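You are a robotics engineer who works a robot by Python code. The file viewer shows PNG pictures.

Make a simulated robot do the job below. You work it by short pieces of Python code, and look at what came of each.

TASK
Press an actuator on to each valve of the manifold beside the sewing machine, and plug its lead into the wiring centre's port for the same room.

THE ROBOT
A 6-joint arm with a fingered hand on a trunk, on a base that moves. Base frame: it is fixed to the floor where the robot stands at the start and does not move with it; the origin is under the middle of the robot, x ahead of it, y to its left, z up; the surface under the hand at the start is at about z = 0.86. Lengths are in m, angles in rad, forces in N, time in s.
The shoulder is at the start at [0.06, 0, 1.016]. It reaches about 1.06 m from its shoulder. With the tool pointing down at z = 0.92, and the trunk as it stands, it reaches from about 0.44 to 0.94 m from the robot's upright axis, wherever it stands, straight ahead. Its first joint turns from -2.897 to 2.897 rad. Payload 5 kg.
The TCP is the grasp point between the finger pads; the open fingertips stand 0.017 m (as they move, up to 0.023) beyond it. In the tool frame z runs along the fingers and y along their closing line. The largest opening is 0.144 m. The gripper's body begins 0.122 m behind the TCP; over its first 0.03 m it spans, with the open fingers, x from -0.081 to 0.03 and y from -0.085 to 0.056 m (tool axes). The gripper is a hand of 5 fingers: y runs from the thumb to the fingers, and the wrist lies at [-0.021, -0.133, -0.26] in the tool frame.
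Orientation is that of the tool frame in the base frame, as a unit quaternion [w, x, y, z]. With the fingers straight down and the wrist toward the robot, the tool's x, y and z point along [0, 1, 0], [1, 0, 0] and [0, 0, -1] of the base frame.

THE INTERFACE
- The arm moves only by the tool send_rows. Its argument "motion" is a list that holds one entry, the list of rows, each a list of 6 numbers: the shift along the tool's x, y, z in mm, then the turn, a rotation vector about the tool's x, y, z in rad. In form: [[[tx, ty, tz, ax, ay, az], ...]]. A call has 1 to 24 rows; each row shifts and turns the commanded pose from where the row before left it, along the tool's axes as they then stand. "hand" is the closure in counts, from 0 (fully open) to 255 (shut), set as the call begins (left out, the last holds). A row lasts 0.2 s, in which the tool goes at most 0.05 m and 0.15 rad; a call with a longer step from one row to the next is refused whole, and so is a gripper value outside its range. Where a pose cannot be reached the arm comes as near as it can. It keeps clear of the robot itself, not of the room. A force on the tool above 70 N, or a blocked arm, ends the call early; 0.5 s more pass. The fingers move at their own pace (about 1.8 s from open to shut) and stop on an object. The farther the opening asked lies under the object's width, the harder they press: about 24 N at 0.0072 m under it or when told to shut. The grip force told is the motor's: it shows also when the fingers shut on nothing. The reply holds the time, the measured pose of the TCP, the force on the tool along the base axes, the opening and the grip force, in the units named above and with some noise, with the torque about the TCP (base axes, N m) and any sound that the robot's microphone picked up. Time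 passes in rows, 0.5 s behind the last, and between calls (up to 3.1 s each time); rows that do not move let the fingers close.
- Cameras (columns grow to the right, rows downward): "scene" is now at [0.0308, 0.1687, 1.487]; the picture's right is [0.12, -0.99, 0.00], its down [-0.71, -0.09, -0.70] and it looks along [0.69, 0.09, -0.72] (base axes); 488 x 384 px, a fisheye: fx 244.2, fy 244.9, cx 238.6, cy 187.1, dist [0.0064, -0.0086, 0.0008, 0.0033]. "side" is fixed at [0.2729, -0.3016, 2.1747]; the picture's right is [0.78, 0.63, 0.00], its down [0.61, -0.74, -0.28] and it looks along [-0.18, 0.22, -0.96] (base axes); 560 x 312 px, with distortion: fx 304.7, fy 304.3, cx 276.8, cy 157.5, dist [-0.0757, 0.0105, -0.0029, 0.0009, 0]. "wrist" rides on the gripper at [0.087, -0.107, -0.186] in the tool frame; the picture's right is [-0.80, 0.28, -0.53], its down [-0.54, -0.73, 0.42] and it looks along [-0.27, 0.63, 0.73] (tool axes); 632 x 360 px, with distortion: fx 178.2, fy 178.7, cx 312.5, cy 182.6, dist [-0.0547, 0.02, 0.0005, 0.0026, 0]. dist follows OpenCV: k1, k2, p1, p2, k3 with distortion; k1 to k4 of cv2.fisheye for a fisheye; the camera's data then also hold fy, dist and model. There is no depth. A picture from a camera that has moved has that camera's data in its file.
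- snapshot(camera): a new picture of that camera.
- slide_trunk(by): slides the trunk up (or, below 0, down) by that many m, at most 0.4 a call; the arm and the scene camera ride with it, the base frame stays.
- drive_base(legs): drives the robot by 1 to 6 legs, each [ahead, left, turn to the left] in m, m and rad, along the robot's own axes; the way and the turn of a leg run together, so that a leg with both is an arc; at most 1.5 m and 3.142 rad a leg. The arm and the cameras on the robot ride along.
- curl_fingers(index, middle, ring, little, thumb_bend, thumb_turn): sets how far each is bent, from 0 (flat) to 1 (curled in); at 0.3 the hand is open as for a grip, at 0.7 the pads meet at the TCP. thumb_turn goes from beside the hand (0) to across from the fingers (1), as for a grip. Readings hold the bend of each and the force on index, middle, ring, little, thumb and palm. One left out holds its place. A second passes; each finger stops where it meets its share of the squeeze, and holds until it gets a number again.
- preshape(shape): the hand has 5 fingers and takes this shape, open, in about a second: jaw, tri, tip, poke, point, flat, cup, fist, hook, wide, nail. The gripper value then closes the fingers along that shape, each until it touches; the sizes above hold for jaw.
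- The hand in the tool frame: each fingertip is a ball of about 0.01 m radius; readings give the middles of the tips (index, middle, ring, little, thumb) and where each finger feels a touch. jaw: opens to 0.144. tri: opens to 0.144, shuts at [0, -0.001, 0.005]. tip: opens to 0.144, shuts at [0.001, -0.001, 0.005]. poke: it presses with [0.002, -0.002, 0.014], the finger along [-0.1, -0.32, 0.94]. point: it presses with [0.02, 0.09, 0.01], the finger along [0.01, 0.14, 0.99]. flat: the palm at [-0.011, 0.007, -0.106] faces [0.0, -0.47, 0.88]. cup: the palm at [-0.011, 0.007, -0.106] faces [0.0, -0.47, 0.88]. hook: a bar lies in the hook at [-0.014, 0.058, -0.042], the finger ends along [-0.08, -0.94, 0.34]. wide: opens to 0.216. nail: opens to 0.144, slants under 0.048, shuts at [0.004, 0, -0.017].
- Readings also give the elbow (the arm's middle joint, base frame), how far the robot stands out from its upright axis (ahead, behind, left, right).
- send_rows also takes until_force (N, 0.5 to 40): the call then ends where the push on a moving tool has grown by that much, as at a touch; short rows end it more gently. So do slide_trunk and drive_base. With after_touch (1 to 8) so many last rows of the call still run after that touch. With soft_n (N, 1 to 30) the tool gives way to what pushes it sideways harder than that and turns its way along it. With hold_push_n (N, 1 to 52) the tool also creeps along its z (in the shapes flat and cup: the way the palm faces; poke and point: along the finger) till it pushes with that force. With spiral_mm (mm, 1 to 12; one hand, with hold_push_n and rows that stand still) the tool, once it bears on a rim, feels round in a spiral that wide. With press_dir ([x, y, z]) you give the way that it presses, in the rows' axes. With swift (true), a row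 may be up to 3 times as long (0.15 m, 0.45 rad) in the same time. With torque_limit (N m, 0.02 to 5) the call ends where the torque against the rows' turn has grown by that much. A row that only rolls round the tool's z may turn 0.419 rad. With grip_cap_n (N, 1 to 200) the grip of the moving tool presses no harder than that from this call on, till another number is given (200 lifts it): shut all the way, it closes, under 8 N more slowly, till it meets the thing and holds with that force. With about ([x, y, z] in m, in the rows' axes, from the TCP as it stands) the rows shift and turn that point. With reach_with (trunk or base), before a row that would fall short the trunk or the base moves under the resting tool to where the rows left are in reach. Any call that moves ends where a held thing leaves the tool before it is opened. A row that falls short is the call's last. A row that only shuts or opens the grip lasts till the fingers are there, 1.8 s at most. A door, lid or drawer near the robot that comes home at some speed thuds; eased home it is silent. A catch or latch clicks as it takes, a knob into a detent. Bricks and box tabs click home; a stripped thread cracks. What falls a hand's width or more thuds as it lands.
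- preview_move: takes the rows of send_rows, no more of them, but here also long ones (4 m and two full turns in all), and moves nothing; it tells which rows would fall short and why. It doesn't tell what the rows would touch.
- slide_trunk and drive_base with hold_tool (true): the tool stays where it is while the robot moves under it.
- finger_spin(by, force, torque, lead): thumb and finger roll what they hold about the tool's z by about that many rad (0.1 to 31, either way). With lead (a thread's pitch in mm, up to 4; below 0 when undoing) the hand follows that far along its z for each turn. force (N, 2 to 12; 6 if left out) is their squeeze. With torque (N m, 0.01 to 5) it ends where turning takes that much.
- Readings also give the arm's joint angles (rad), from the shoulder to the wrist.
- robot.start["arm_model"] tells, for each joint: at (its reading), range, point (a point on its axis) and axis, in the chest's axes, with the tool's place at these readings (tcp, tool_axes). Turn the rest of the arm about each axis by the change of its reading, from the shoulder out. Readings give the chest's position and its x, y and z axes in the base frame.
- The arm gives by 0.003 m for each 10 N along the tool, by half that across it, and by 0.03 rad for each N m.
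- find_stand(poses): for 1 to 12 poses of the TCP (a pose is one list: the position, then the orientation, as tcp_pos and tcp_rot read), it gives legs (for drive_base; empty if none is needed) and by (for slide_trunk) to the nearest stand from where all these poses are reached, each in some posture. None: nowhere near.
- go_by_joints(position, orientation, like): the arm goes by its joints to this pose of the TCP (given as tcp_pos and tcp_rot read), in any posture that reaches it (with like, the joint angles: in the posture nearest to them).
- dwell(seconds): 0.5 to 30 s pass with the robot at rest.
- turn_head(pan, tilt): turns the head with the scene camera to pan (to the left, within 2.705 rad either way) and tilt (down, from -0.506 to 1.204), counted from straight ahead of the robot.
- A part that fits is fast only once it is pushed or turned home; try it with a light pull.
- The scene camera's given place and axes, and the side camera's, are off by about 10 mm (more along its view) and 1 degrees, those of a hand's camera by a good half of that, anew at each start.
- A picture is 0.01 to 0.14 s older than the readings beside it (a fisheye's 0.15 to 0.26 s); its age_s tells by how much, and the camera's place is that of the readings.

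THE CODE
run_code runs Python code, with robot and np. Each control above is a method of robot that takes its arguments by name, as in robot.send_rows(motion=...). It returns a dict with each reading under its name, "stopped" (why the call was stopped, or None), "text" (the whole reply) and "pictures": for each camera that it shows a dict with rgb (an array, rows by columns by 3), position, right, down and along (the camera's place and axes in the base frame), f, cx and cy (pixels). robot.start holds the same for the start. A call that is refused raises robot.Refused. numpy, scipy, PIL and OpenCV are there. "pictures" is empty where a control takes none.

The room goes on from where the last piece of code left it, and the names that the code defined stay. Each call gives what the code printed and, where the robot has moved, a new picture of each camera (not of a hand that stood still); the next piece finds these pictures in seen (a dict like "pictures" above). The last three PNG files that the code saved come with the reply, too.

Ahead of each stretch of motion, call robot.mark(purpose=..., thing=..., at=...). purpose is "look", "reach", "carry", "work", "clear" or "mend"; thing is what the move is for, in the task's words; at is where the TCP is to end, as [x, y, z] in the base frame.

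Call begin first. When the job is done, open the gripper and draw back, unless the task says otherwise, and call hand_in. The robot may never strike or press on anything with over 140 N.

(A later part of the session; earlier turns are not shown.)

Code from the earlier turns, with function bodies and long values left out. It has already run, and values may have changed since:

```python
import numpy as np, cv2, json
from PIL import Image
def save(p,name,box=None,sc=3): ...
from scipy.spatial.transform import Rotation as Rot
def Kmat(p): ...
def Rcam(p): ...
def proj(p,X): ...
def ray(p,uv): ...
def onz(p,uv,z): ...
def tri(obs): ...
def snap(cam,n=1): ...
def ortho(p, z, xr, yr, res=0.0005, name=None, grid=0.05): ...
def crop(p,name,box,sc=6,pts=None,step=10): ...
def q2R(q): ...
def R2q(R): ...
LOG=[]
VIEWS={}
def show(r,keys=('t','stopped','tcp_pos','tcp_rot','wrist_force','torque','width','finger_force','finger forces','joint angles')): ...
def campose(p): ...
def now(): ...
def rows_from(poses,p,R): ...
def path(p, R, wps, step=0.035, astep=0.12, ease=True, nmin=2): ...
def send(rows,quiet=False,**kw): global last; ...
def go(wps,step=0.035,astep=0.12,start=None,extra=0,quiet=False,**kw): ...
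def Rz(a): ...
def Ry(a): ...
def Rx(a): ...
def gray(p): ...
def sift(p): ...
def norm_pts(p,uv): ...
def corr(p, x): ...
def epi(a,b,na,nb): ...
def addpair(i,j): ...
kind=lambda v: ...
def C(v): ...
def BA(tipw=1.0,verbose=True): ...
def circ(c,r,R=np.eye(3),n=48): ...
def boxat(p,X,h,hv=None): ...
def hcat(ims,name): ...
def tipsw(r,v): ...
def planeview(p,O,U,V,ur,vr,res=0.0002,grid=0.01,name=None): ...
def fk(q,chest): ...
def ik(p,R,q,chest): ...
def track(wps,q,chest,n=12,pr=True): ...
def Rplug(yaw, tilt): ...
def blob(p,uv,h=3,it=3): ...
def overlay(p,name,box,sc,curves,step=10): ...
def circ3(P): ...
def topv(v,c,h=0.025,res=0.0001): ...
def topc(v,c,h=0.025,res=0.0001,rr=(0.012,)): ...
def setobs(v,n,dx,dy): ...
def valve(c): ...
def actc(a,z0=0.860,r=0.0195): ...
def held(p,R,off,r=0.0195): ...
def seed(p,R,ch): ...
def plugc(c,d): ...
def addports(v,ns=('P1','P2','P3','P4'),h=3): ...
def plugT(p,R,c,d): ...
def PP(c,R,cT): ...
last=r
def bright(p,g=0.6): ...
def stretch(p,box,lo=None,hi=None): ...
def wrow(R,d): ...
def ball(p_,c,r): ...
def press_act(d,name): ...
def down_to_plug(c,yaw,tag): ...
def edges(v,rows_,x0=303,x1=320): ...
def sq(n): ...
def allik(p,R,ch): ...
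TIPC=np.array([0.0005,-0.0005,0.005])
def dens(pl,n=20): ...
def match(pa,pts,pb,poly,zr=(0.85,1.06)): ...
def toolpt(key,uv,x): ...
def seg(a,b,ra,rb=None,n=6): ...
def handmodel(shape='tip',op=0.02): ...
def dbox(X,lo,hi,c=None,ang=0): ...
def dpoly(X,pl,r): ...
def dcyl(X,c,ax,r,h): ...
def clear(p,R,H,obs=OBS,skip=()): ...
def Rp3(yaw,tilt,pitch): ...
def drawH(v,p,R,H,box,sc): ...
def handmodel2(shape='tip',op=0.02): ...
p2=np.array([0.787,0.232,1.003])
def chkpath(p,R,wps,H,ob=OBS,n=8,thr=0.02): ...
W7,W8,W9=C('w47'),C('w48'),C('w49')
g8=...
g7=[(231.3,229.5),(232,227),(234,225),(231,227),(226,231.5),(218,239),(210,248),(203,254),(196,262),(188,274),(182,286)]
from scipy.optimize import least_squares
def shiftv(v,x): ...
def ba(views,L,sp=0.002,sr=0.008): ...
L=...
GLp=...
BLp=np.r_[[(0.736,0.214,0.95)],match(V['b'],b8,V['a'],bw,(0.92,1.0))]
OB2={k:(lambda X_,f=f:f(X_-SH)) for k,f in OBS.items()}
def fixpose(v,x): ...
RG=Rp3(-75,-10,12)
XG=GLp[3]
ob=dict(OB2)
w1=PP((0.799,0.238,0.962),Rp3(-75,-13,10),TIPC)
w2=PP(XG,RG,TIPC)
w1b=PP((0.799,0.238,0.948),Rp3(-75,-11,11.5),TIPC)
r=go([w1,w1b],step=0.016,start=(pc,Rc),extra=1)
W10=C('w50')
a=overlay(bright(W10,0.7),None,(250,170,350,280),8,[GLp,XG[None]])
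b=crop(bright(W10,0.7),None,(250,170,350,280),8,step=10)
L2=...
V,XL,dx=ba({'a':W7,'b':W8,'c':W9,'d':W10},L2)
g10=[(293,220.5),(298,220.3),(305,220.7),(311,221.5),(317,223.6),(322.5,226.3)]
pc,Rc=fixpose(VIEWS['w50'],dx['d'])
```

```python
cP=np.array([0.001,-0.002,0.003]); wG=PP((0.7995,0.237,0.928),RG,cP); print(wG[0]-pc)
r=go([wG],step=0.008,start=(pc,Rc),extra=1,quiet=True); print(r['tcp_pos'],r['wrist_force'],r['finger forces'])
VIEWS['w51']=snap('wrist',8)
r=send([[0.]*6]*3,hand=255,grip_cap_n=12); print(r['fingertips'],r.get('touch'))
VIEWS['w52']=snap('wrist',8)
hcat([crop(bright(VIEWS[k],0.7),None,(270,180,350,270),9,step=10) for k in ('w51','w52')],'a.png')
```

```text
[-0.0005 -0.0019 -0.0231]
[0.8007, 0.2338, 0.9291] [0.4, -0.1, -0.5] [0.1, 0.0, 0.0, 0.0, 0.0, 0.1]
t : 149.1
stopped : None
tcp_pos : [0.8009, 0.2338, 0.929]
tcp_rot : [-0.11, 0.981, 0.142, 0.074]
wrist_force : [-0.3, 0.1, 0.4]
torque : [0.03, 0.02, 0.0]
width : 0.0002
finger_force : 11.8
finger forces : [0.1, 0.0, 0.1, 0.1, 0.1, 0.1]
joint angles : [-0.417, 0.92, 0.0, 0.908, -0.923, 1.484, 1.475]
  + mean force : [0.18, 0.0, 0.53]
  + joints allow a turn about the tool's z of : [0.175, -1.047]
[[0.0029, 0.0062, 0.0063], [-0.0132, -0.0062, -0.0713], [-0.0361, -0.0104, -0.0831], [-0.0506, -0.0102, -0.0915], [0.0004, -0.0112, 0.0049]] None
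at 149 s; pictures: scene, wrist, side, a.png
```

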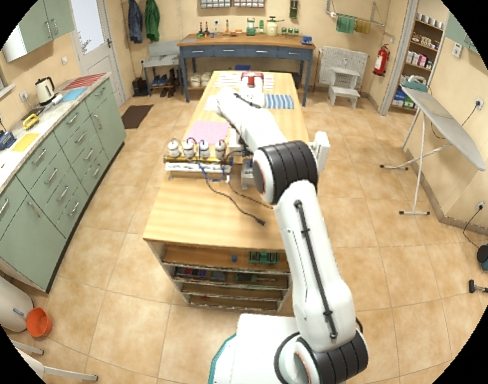

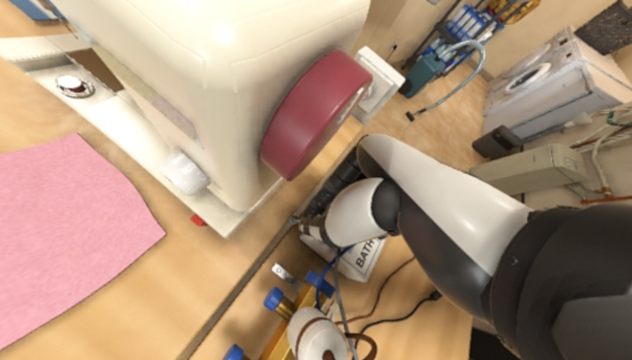

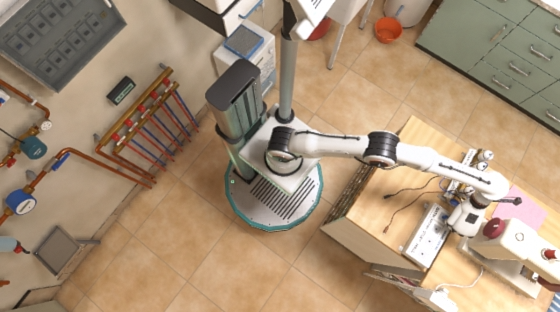

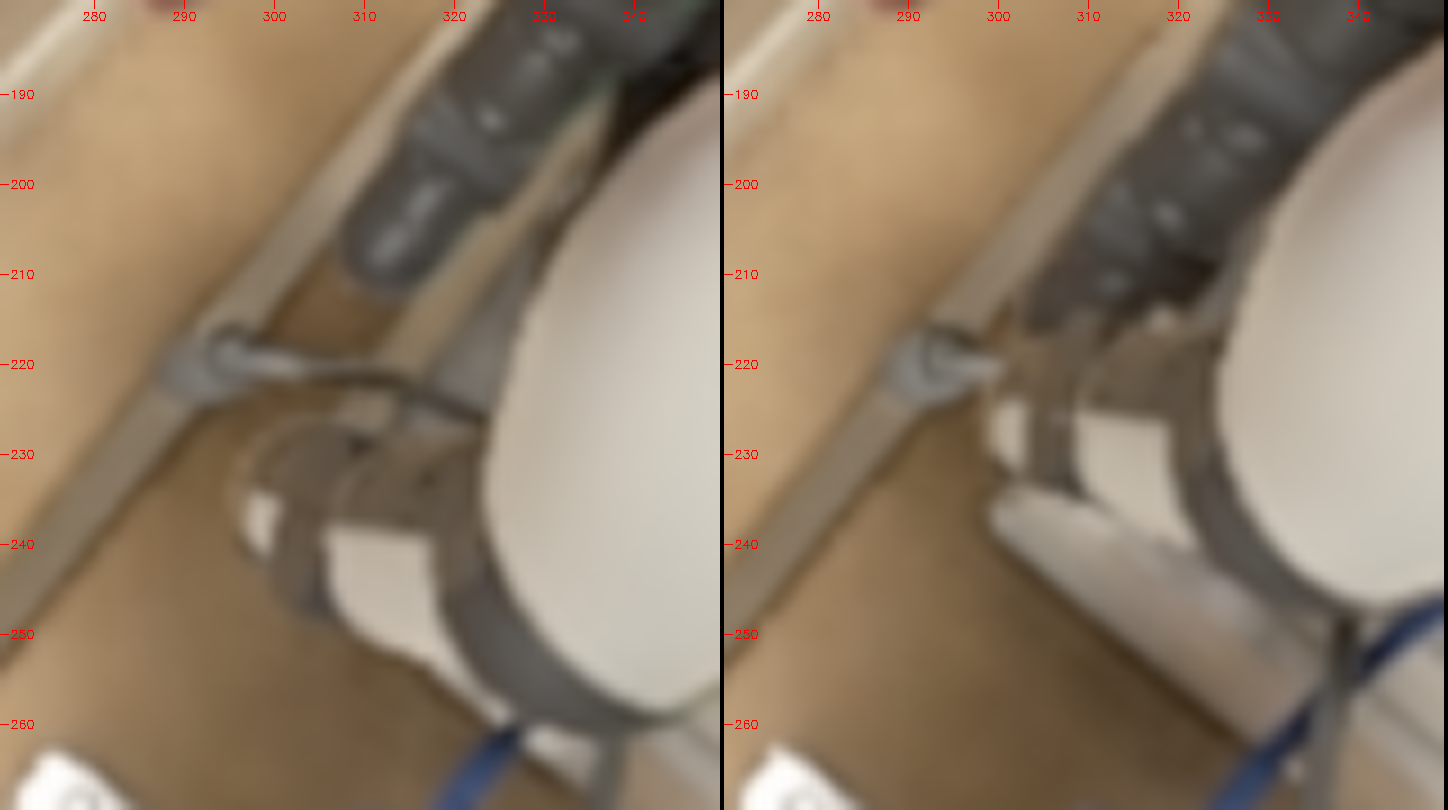

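```python
VIEWS['w52']=snap('wrist',16)
A1=np.asarray(VIEWS['w51']['rgb']);A2=np.asarray(VIEWS['w52']['rgb'])
d=dict(VIEWS['w52']); d['rgb']=np.clip(128+3*(A2-A1*A2[:,:250].mean()/A1[:,:250].mean()),0,255)
hcat([crop(bright(VIEWS['w51'],0.7),None,(270,195,380,360),5,step=10),crop(bright(VIEWS['w52'],0.7),None,(270,195,380,360),5,step=10),crop(d,None,(270,195,380,360),5,step=10)],'a.png')
hcat([crop(bright(VIEWS[k],0.7),None,(282,207,312,237),20,step=5) for k in ('w51','w52')],'b.png')
VIEWS['sd52']=snap('side',12); VIEWS['sc52']=snap('scene',12)
hcat([crop(C('sd52'),None,(435,195,480,240),14,step=10),crop(C('sc52'),None,(215,130,265,180),13,step=10)],'c.png')
```

```text
at 149 s; pictures: a.png, b.png, c.png
```

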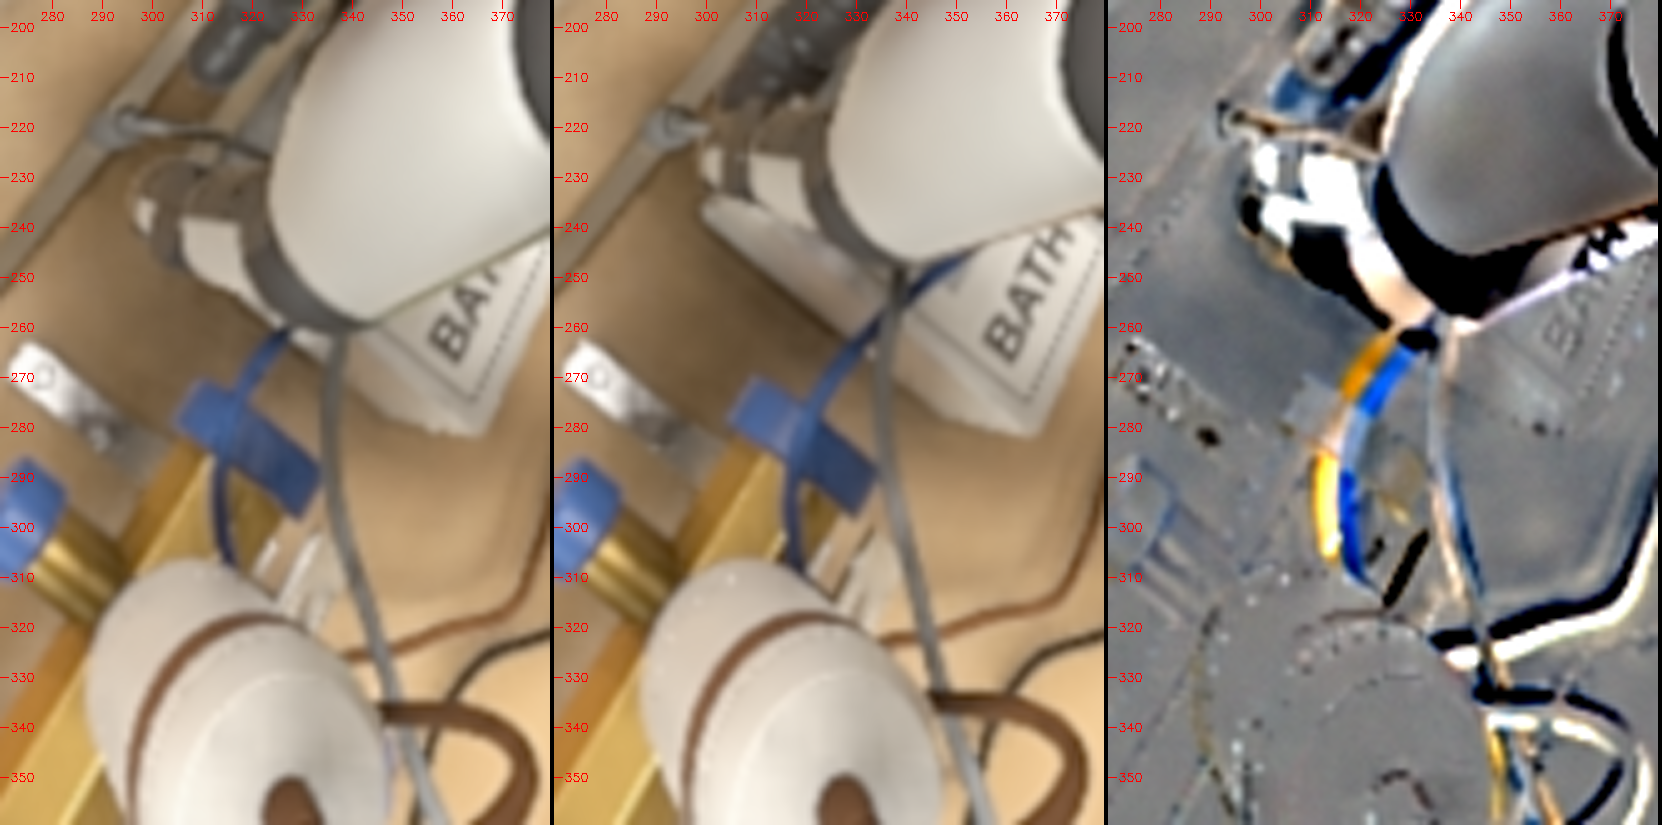

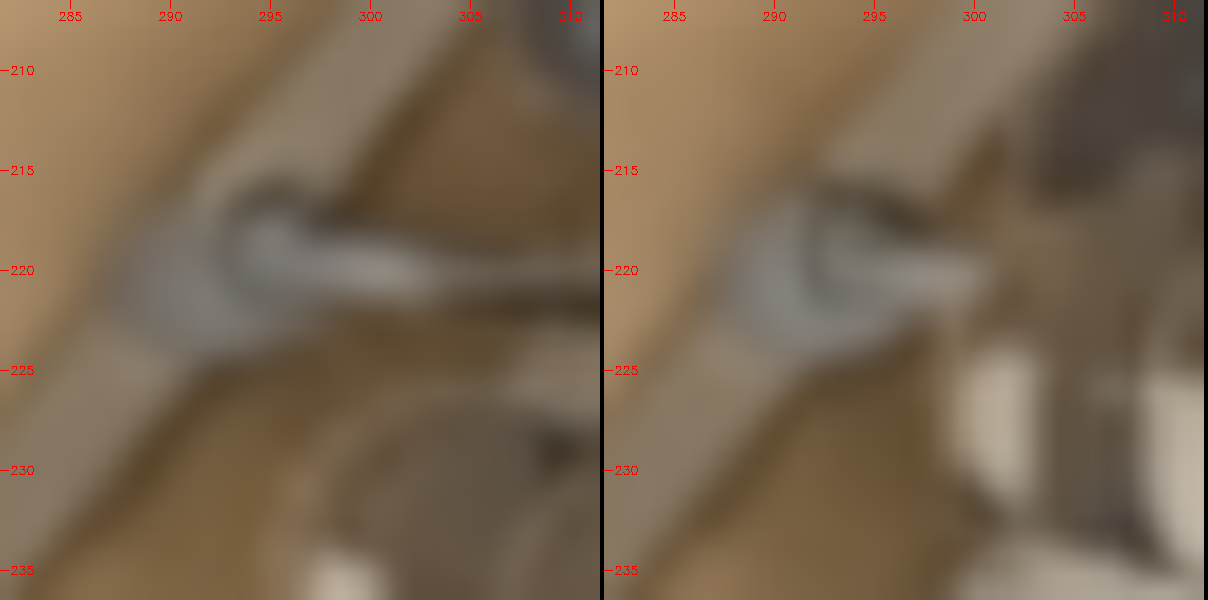

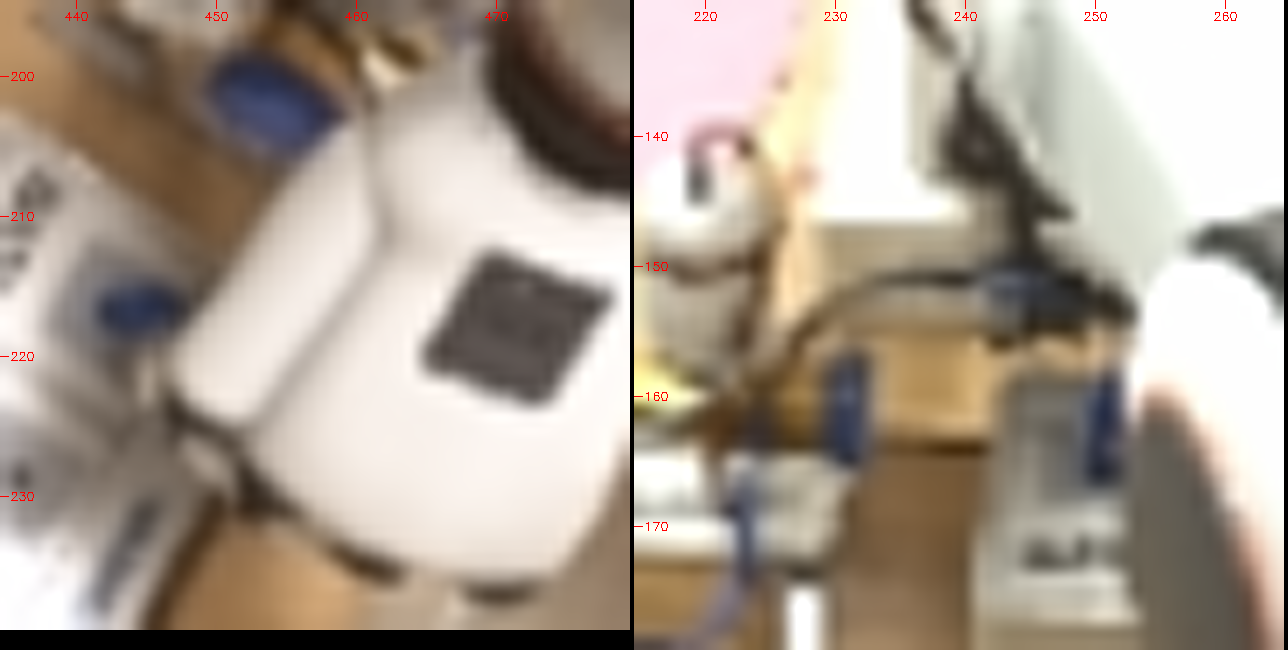

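```python
ims=[]; prev=VIEWS['w52']
for i in range(3):
    r=robot.dwell(seconds=0.5); v=snap('wrist',8)
    d=dict(v); d['rgb']=np.clip(128+3*(np.asarray(v['rgb'])-np.asarray(prev['rgb'])),0,255); ims.append(crop(d,None,(270,195,380,360),5,step=10)); prev=v
    print(r['t'],r['width'],r['finger forces'],r['fingertips'][0],r['fingertips'][4],r.get('touch'),r.get('mean force'))
VIEWS['w53']=v; hcat(ims,'a.png')
```

```text
149.7 0.0002 [0.0, 0.0, 0.1, 0.1, 0.0, 0.0] [0.0029, 0.0062, 0.0063] [0.0001, -0.01, 0.0051] None [0.27, 0.21, 0.15]
150.7 0.0002 [0.0, 0.0, 0.0, 0.0, 0.1, 0.1] [0.0029, 0.0062, 0.0063] [0.0001, -0.01, 0.0051] None [-0.38, 0.04, -0.24]
151.2 0.0002 [0.0, 0.0, 0.0, 0.0, 0.0, 0.0] [0.0029, 0.0062, 0.0063] [0.0001, -0.01, 0.0051] None [-0.08, 0.06, 0.33]
at 151 s; pictures: scene, wrist, side, a.png
```

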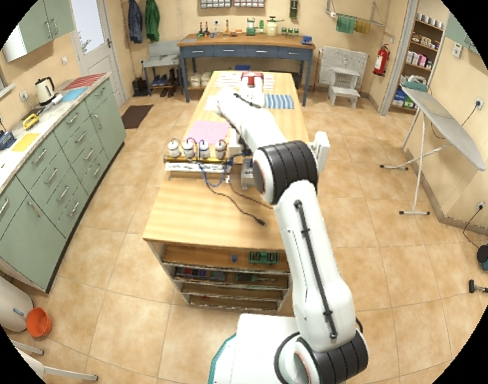

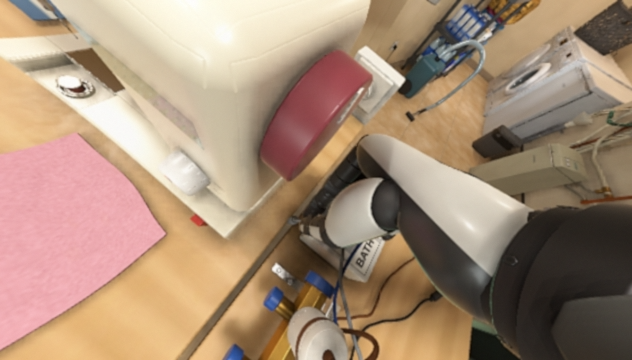

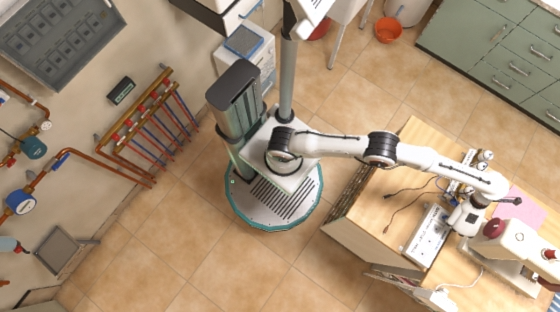

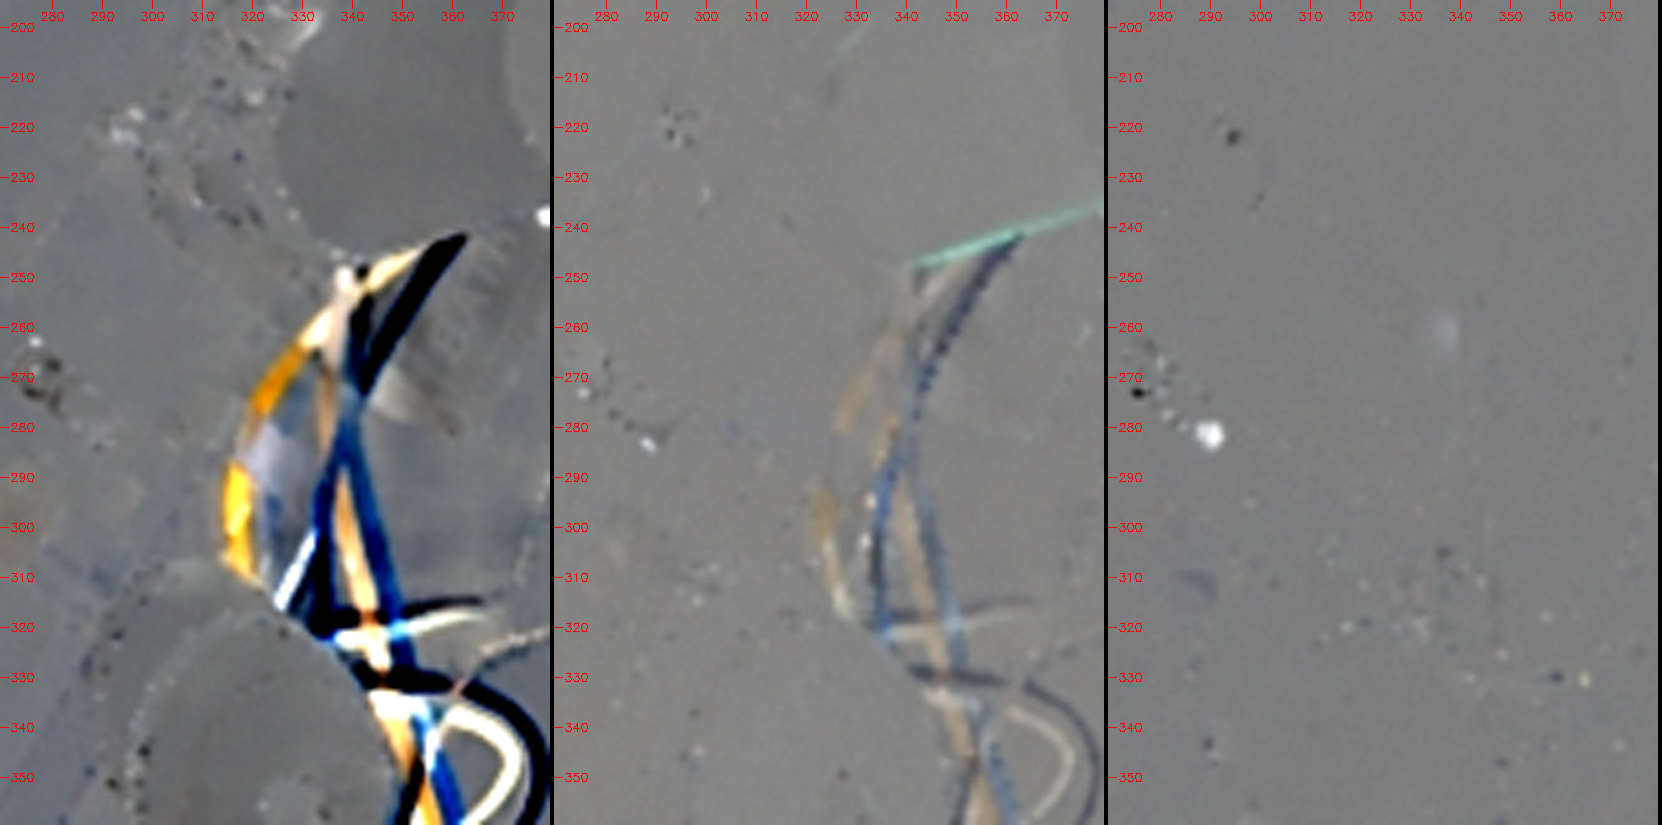

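```python
GLp[:9]=np.array([(0.812,0.241,0.889),(0.812,0.242,0.901),(0.807,0.240,0.912),(0.800,0.237,0.927),(0.793,0.235,0.937),(0.786,0.235,0.947),(0.778,0.237,0.959),(0.769,0.244,0.971),(0.763,0.251,0.977)])
def reg(key,obs):
    v=C(key)
    def f(x):
        q=shiftv(v,x); return np.r_[np.concatenate([(proj(q,X)[0]-uv)/0.5 for X,uv in obs]),x[:3]/0.0015,x[3:]/0.008]
    s=least_squares(f,np.zeros(6),x_scale=0.001); q=shiftv(v,s.x)
    print(key,(s.x*1000).round(1),[(proj(q,X)[0]-uv).round(1).tolist() for X,uv in obs]); return q,s.x
crop(bright(VIEWS['w53'],0.8),'b.png',(170,190,400,360),7,step=10)
ims=[]
for k in ('w50','w51','w53'):
    v=shiftv(C(k),dx['d']); ims.append(overlay(bright(v,0.7),None,(270,195,380,330),5,[GLp,BLp[2:],XL[6][None],XL[1][None],XL[0][None]]))
hcat(ims,'a.png')
```

```text
at 151 s; pictures: b.png, a.png
```

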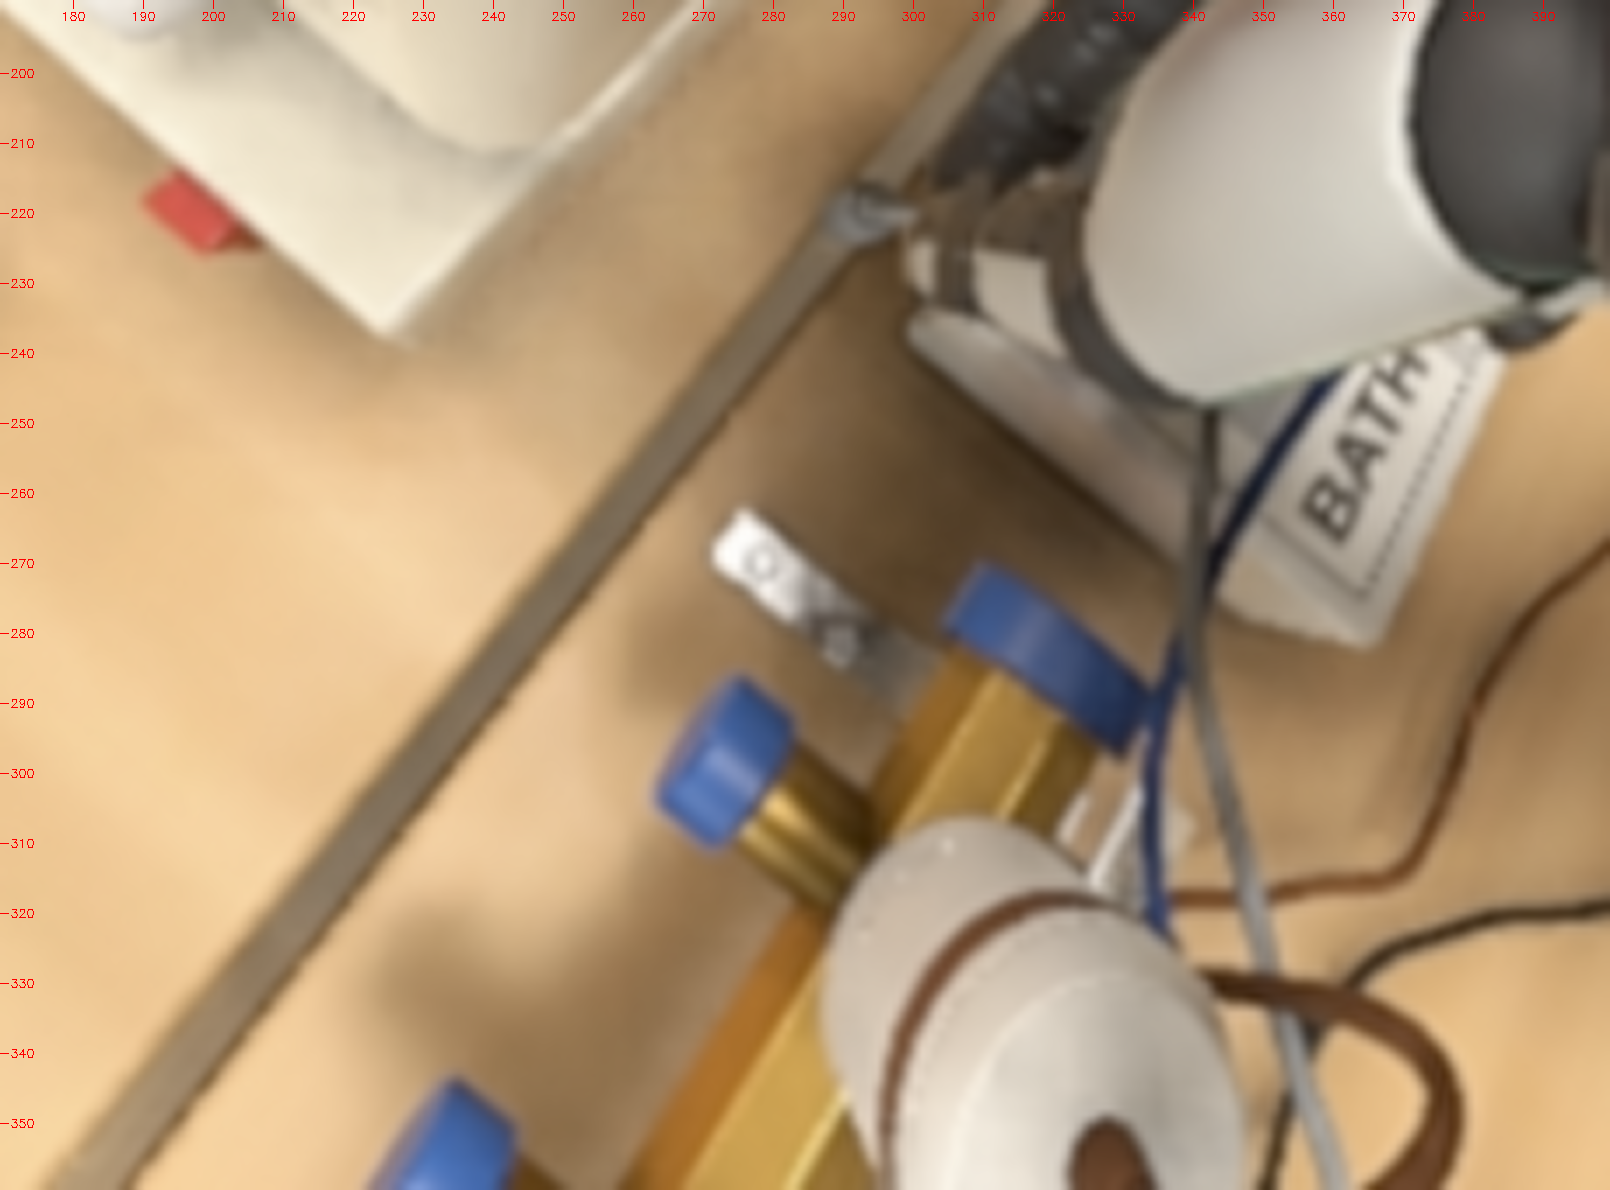

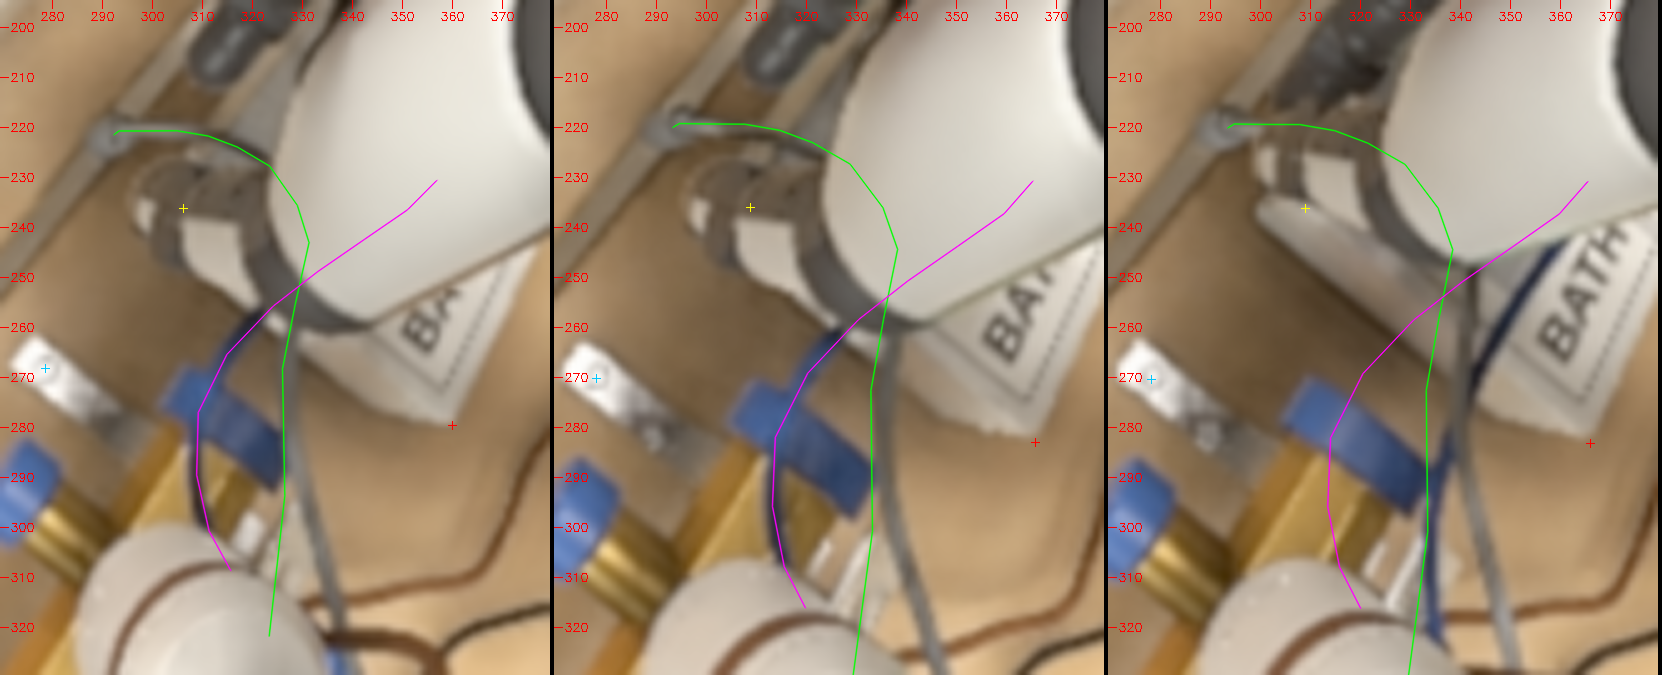

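```python
V3,x53=reg('w53',[(XL[1],(365,282.5)),(XL[2],(363.7,276.3)),(XL[3],(223.8,237.3)),(XL[5],(189.5,218.3)),(XL[6],(278.2,270)),(XL[16],(270.7,268.7)),(XL[17],(275.8,262.2))])
V['e']=V3; pc,Rc=fixpose(VIEWS['w53'],x53); print(pc)
# fit the wheel's front rim by colour edges
def redmask(v):
    a=np.asarray(v['rgb']); return ((a[...,0]-a[...,1])>35)&((a[...,2]>a[...,1]*0.93))&(a[...,0]<215)
def wheelc(x,n=60):
    c=x[:3]; ax=Rz(np.degrees(x[4]))@np.array([1.,0,0]); e1=np.array([0,0,1.]); e2=np.cross(ax,e1); t=np.linspace(0,2*np.pi,n)
    f=c+x[3]*(np.cos(t)[:,None]*e1+np.sin(t)[:,None]*e2); return f,f+ax*x[5]
from scipy import ndimage as ndi
CT_={}
for k in 'abcde':
    m=redmask(V[k]); lab,n=ndi.label(m); u,v_=proj(V[k],np.array([0.845,0.235,1.075]))[0]; m=ndi.binary_fill_holes(lab==np.argmax(np.bincount(lab[max(0,int(v_)-25):int(v_)+25,int(u)-25:int(u)+25].ravel())[1:])+1)
    cs,_=cv2.findContours(m.astype(np.uint8),cv2.RETR_EXTERNAL,cv2.CHAIN_APPROX_NONE); CT_[k]=cs[0][::3,0].astype(float)
def fw(x):
    e=[]
    for k in 'abcde':
        a,b=wheelc(x); U=proj(V[k],np.r_[a,b]).astype(np.float32); hull=cv2.convexHull(U)
        e+=[cv2.pointPolygonTest(hull,(float(p_[0]),float(p_[1])),True)-0.5 for p_ in CT_[k]]
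    return np.array(e)
s=least_squares(fw,[0.845,0.235,1.075,0.045,0.05,0.025],diff_step=1e-3,x_scale=[.001,.001,.001,.001,.02,.001],loss='soft_l1'); print(s.x,np.abs(s.fun).mean()); WH=s.x
hcat([overlay(V[k],None,boxat(V[k],WH[:3],90),2,list(wheelc(WH)),step=0) for k in 'abcde'],'a.png')
```

```text
w53 [-1.1  0.3 -0.8  7.7  5.9  2.5] [[0.7, 0.4], [-0.1, -0.7], [1.1, 0.4], [0.1, 0.1], [-0.4, -0.2], [-1.0, 0.2], [-0.6, -0.2]]
[0.7986 0.2334 0.9305]
[0.8496 0.2317 1.0675 0.0419 0.0755 0.0158] 1.5297061925828204
at 151 s; pictures: a.png
```

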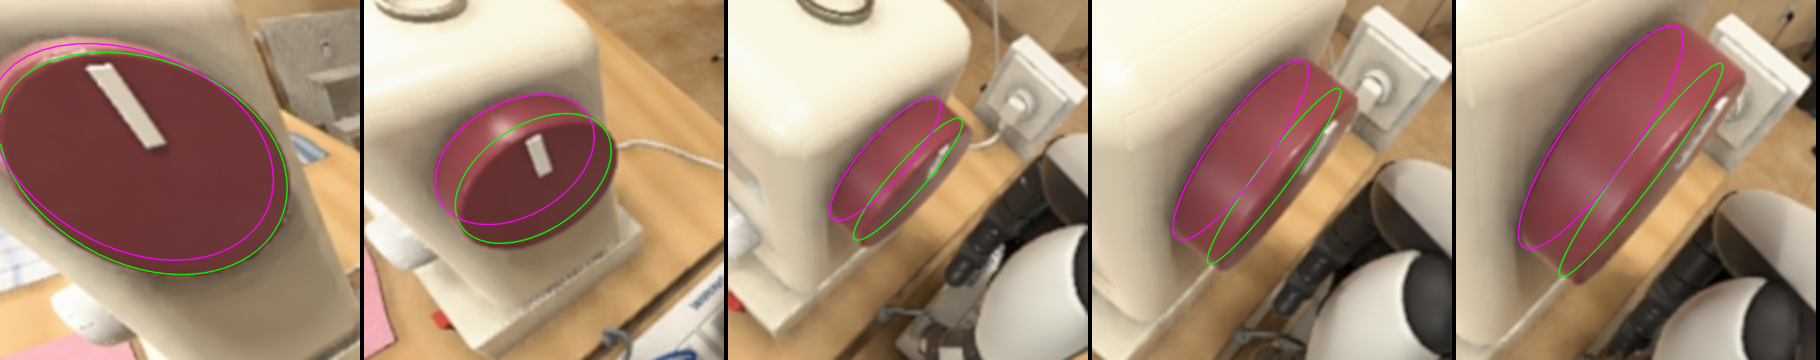

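```python
WH=np.array([0.8432,0.2312,1.0672,0.0422,0.06,0.022])
im1=hcat([overlay(V[k],None,boxat(V[k],WH[:3],90),2,list(wheelc(WH)),step=0) for k in 'abcde'],'a.png')
V['f']=shiftv(C('w51'),x53)
PTOP=np.array([0.8115,0.2405,0.888]); PD=np.array([-0.05,0.05,-1.0]); PD/=np.linalg.norm(PD)
ims=[]
for k in 'abcdfe':
    cs=plugc(PTOP+0.014*PD,PD); ims.append(overlay(bright(V[k],0.7),None,boxat(V[k],PTOP,13),11,[cs[1],cs[0],cs[3]],step=0))
ims2=[crop(bright(V[k],0.7),None,boxat(V[k],PTOP,13),11,step=5) for k in 'abcdfe']
Image.fromarray(np.concatenate([np.concatenate(ims,1),np.concatenate(ims2,1)],0)).save('b.png')
```

```text
at 151 s; pictures: a.png, b.png
```

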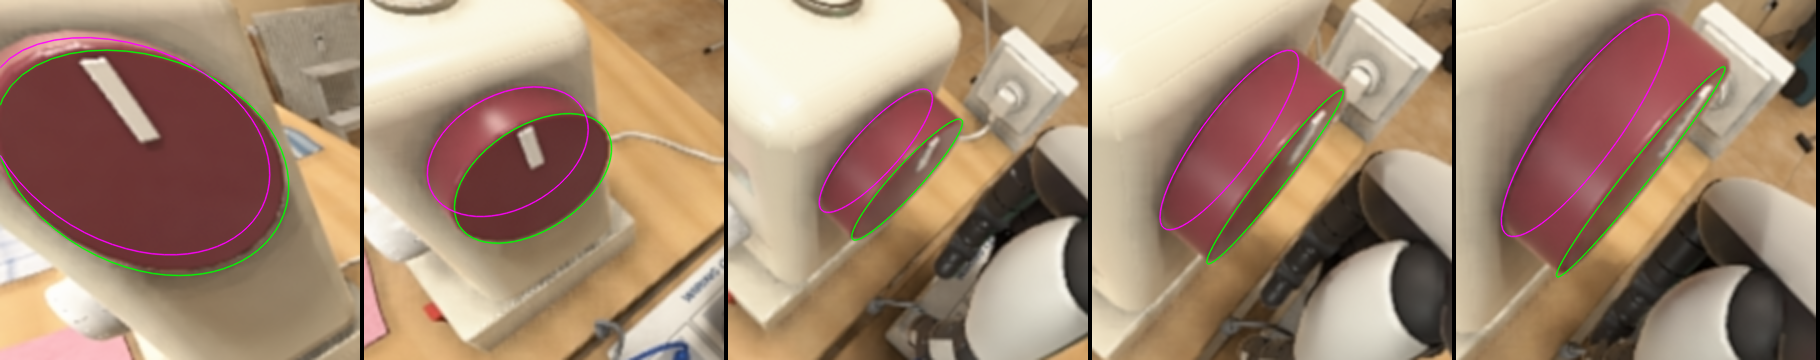

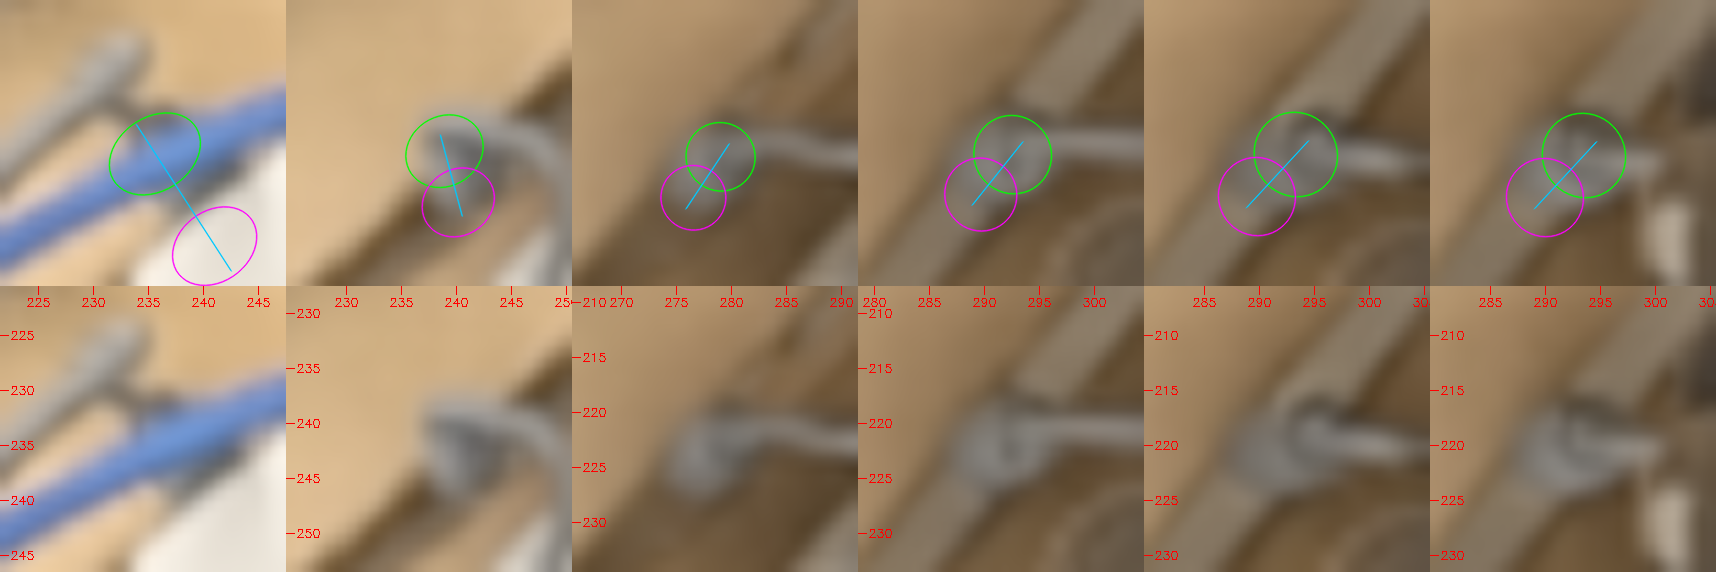

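```python
print('shoulder',tri([(V['a'],(237,234.3)),(V['b'],(240.3,243)),(V['c'],(277.8,223.8)),(V['d'],(291.6,222.0))]))
print('relief',tri([(V['a'],(234.3,231.8)),(V['b'],(239.5,241)),(V['c'],(278.6,222.8)),(V['d'],(292.5,221.3))]))
for uv in ((283,225),(288,229),(294,213.5),(299,215.5)): print(onz(V['e'],uv,0.861).round(4))
a=ortho(bright(V['e'],0.7),0.861,(0.77,0.85),(0.19,0.30),0.0002,grid=0.01); b=ortho(bright(V['b'],0.7),0.861,(0.77,0.85),(0.19,0.30),0.0002,grid=0.01); c=ortho(bright(V['d'],0.7),0.861,(0.77,0.85),(0.19,0.30),0.0002,grid=0.01); hcat([a,b,c],'a.png')
ax=Rz(np.degrees(WH[4]))@np.array([1.,0,0])
OB2['wheel']=lambda X_:dcyl(X_,WH[:3]+ax*0.015,ax,0.0425,0.015)
OB2['machine']=lambda X_:np.minimum(dbox(X_,(0.866,0.175,0.86),(1.2,0.295,1.15)),dbox(X_,(0.864,0.153,0.86),(1.2,0.323,0.907)))
H=handmodel2('tip',0.022)
for zg in (0.878,0.884):
    X=np.array([0.8115,0.2405,zg]); res=[]
    for yaw in range(-100,-35,5):
        for tilt in range(-16,13,4):
            for pitch in (-16,-8,0,8,16,24):
                R=Rp3(yaw,tilt,pitch); c=clear(X-R@cP,R,H,{k:v for k,v in OB2.items() if 'lead' not in k}); hard=min(v[0] for k,v in c.items() if k!='table')
                res.append((round(hard,4),yaw,tilt,pitch,{k:(round(v[0]*1000),v[1]) for k,v in c.items() if v[0]<0.016}))
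    res.sort(key=lambda t:-t[0]); print(zg)
    for r_ in res[:8]: print(r_)
```

```text
shoulder (array([0.8115, 0.2404, 0.8819]), [array([-0. ,  1.8]), array([-1., -1.]), array([ 0.7, -0.5]), array([0.3, 0.1])])
relief (array([0.8118, 0.2408, 0.8922]), [array([0.1, 1.4]), array([-1.1, -0.4]), array([ 0.6, -0.5]), array([ 0.3, -0.2])])
[0.8171 0.2519 0.861 ]
[0.8065 0.2512 0.861 ]
[0.8162 0.2248 0.861 ]
[0.8074 0.2213 0.861 ]
0.878
(np.float64(0.0053), -90, 8, -16, {'wheel': (8, 'palm'), 'machine': (5, 'palm'), 'wc': (10, 'curl'), 'table': (1, 'ttip'), 'V': (6, 'palm'), 'cap': (15, 'curl')})
(np.float64(0.0049), -55, 0, -8, {'wheel': (10, 'palm'), 'machine': (12, 'palm'), 'wc': (6, 'curl'), 'table': (3, 'ttip'), 'bplug': (9, 'curl'), 'V': (5, 'wrist'), 'cap': (6, 'thumb')})
(np.float64(0.0046), -70, 4, -8, {'wheel': (5, 'palm'), 'machine': (8, 'palm'), 'wc': (7, 'curl'), 'table': (3, 'ttip'), 'bplug': (11, 'curl'), 'V': (5, 'wrist'), 'cap': (9, 'thumb')})
(np.float64(0.0045), -100, 4, -16, {'wheel': (6, 'palm'), 'machine': (5, 'palm'), 'wc': (8, 'curl'), 'table': (0, 'ttip'), 'V': (4, 'palm'), 'cap': (8, 'curl')})
(np.float64(0.0045), -50, -4, 0, {'wheel': (7, 'palm'), 'machine': (6, 'palm'), 'wc': (4, 'ttip'), 'table': (5, 'itip'), 'bplug': (13, 'curl'), 'cap': (6, 'thumb')})
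(np.float64(0.0044), -50, 4, -8, {'wheel': (9, 'palm'), 'machine': (4, 'palm'), 'wc': (6, 'ttip'), 'table': (3, 'ttip'), 'V': (6, 'wrist'), 'cap': (5, 'thumb')})
(np.float64(0.0041), -55, 4, -8, {'wheel': (8, 'palm'), 'machine': (5, 'palm'), 'wc': (8, 'ttip'), 'table': (3, 'ttip'), 'bplug': (15, 'curl'), 'V': (4, 'wrist'), 'cap': (9, 'thumb')})
(np.float64(0.0039), -65, 4, -8, {'wheel': (6, 'palm'), 'machine': (7, 'palm'), 'wc': (7, 'curl'), 'table': (3, 'ttip'), 'bplug': (12, 'curl'), 'V': (4, 'wrist'), 'cap': (10, 'thumb')})
0.884
(np.float64(0.0058), -55, 0, -8, {'wheel': (6, 'palm'), 'machine': (12, 'palm'), 'wc': (8, 'ttip'), 'table': (9, 'ttip'), 'bplug': (12, 'curl'), 'V': (9, 'wrist'), 'cap': (7, 'thumb')})
(np.float64(0.0056), -60, -4, 0, {'wheel': (6, 'palm'), 'machine': (12, 'palm'), 'wc': (6, 'curl'), 'table': (11, 'itip'), 'bplug': (10, 'curl'), 'cap': (15, 'thumb')})
(np.float64(0.0056), -60, 0, -8, {'wheel': (6, 'palm'), 'machine': (13, 'palm'), 'wc': (10, 'ttip'), 'table': (9, 'ttip'), 'bplug': (10, 'curl'), 'V': (7, 'wrist'), 'cap': (12, 'thumb')})
(np.float64(0.0054), -70, 0, -8, {'wheel': (5, 'palm'), 'machine': (16, 'palm'), 'wc': (10, 'curl'), 'table': (9, 'ttip'), 'bplug': (7, 'curl'), 'V': (5, 'wrist'), 'cap': (12, 'thumb')})
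(np.float64(0.0054), -65, 0, -8, {'wheel': (5, 'palm'), 'machine': (14, 'palm'), 'wc': (10, 'curl'), 'table': (9, 'ttip'), 'bplug': (8, 'curl'), 'V': (6, 'wrist'), 'cap': (13, 'thumb')})
(np.float64(0.0053), -80, 8, -16, {'wheel': (5, 'palm'), 'machine': (6, 'palm'), 'table': (7, 'ttip'), 'bplug': (15, 'curl'), 'V': (6, 'palm'), 'cap': (7, 'thumb')})
(np.float64(0.005), -60, -4, -8, {'wheel': (11, 'palm'), 'wc': (7, 'curl'), 'table': (9, 'ttip'), 'bplug': (5, 'curl'), 'V': (7, 'wrist'), 'cap': (8, 'thumb')})
(np.float64(0.0049), -65, -4, 0, {'wheel': (7, 'palm'), 'machine': (14, 'palm'), 'wc': (5, 'curl'), 'table': (11, 'itip'), 'bplug': (7, 'curl')})
at 151 s; pictures: a.png
```

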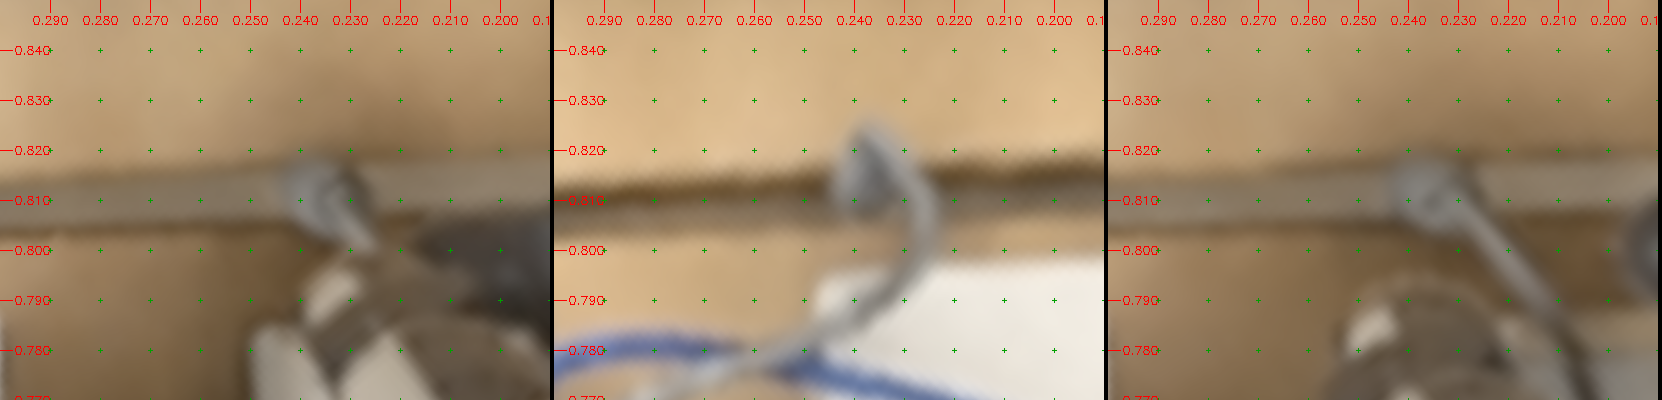

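```python
for r in LOG:
    if r.get('touch') and r.get('shape')!='tri':
        f=np.array(r['fingertips'])*1000; t=r['touch']
        s_=''
        for i,nm in ((0,'I'),(1,'M'),(4,'T')):
            if t[i] is not None: s_+=' %s c%s d%s F%.1f'%(nm,f[i].round(1).tolist(),(np.array(t[i])*1000-f[i]).round(1).tolist(),r['finger forces'][i])
        print(r['t'],r['shape'],r['width'],r['finger_force'],s_)
```

```text
45.9 tip 0.0326 0.0  T c[0.7, -28.3, 3.8] d[-8.9, -1.6, 12.8] F1.0
47.3 tip 0.0339 0.0  I c[0.5, 26.7, 6.3] d[-8.2, 1.4, 10.5] F1.4
49.0 tip 0.0045 10.6  I c[2.3, 6.9, 4.3] d[-3.0, -5.2, 2.9] F5.6 T c[0.5, -12.3, 2.8] d[-3.0, 7.0, 5.3] F6.3
60.3 nail 0.0263 0.1  T c[3.2, -24.0, -18.5] d[-6.1, 0.2, 11.2] F1.0
61.1 nail 0.0263 0.0  T c[3.2, -24.0, -18.5] d[-6.3, 1.1, 11.0] F2.6
62.6 nail 0.0084 4.5  I c[5.0, 11.2, -16.4] d[-3.1, -3.4, 3.2] F4.7 T c[4.1, -15.9, -17.7] d[-4.0, 4.5, 5.0] F5.1
63.7 nail 0.006 3.1  I c[5.0, 11.2, -16.4] d[-1.4, -7.3, 3.1] F2.5 T c[3.2, -15.9, -18.4] d[-0.8, 9.1, 3.9] F2.4
65.0 nail 0.0048 6.0  I c[5.4, 10.1, -16.1] d[-2.1, -6.5, 2.4] F5.3 T c[3.2, -15.9, -18.4] d[-0.3, 8.1, 4.7] F5.1
69.9 nail 0.0038 6.3  I c[5.4, 10.1, -16.1] d[-0.8, -6.2, 3.0] F9.4 T c[4.0, -14.6, -18.2] d[0.8, 7.9, 5.7] F9.3
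72.8 nail 0.004 6.3  I c[5.0, 10.6, -14.7] d[-0.3, -6.2, 2.0] F5.9 T c[4.0, -14.6, -18.2] d[-1.3, 7.9, 5.6] F5.7
74.8 nail 0.0037 14.4  I c[5.0, 10.6, -14.7] d[-0.7, -5.7, 4.3] F12.9 T c[2.4, -15.2, -18.3] d[0.5, 8.4, 7.5] F12.0
76.8 nail 0.0041 14.0  I c[5.0, 10.6, -14.7] d[-0.6, -5.6, 5.3] F14.2 T c[1.5, -15.7, -18.0] d[1.6, 8.9, 7.1] F13.0
78.6 nail 0.0047 13.6  I c[4.9, 10.5, -15.8] d[1.0, -5.4, 6.7] F17.7 T c[2.7, -14.7, -18.3] d[1.1, 7.5, 7.2] F14.0
80.1 nail 0.004 13.6  I c[5.4, 11.0, -14.8] d[-0.3, -7.5, 5.4] F11.3 T c[5.2, -15.0, -18.4] d[-0.4, 8.1, 6.7] F10.1
129.6 nail 0.026 0.1  I c[3.4, 23.6, -15.6] d[5.5, -5.4, 10.6] F0.5 T c[1.8, -23.9, -17.9] d[7.8, 7.1, 10.6] F2.3
130.9 nail 0.0067 4.8  I c[3.9, 13.4, -15.7] d[5.6, -5.4, 9.6] F6.2 T c[3.5, -16.5, -17.6] d[2.1, 10.1, 2.3] F0.9
132.4 nail 0.0065 11.0  I c[5.9, 13.0, -15.9] d[2.4, -7.0, 4.3] F8.7 T c[3.6, -15.5, -17.9] d[2.4, 9.2, 3.2] F6.6
133.5 nail 0.0058 7.4  I c[4.6, 12.1, -16.0] d[2.3, -7.1, 1.4] F5.9 T c[3.6, -15.5, -17.9] d[2.1, 8.9, 4.4] F6.1
137.1 nail 0.0046 7.6  I c[4.6, 12.1, -16.0] d[0.6, -6.9, 3.4] F10.2 T c[2.4, -14.3, -18.1] d[3.1, 6.4, 5.9] F10.2
138.4 nail 0.0042 7.0  I c[4.4, 12.4, -14.8] d[2.3, -8.1, 1.1] F5.7 T c[3.0, -15.0, -18.5] d[2.7, 7.9, 3.5] F6.0
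at 151 s; pictures: none, as the robot has not moved
```

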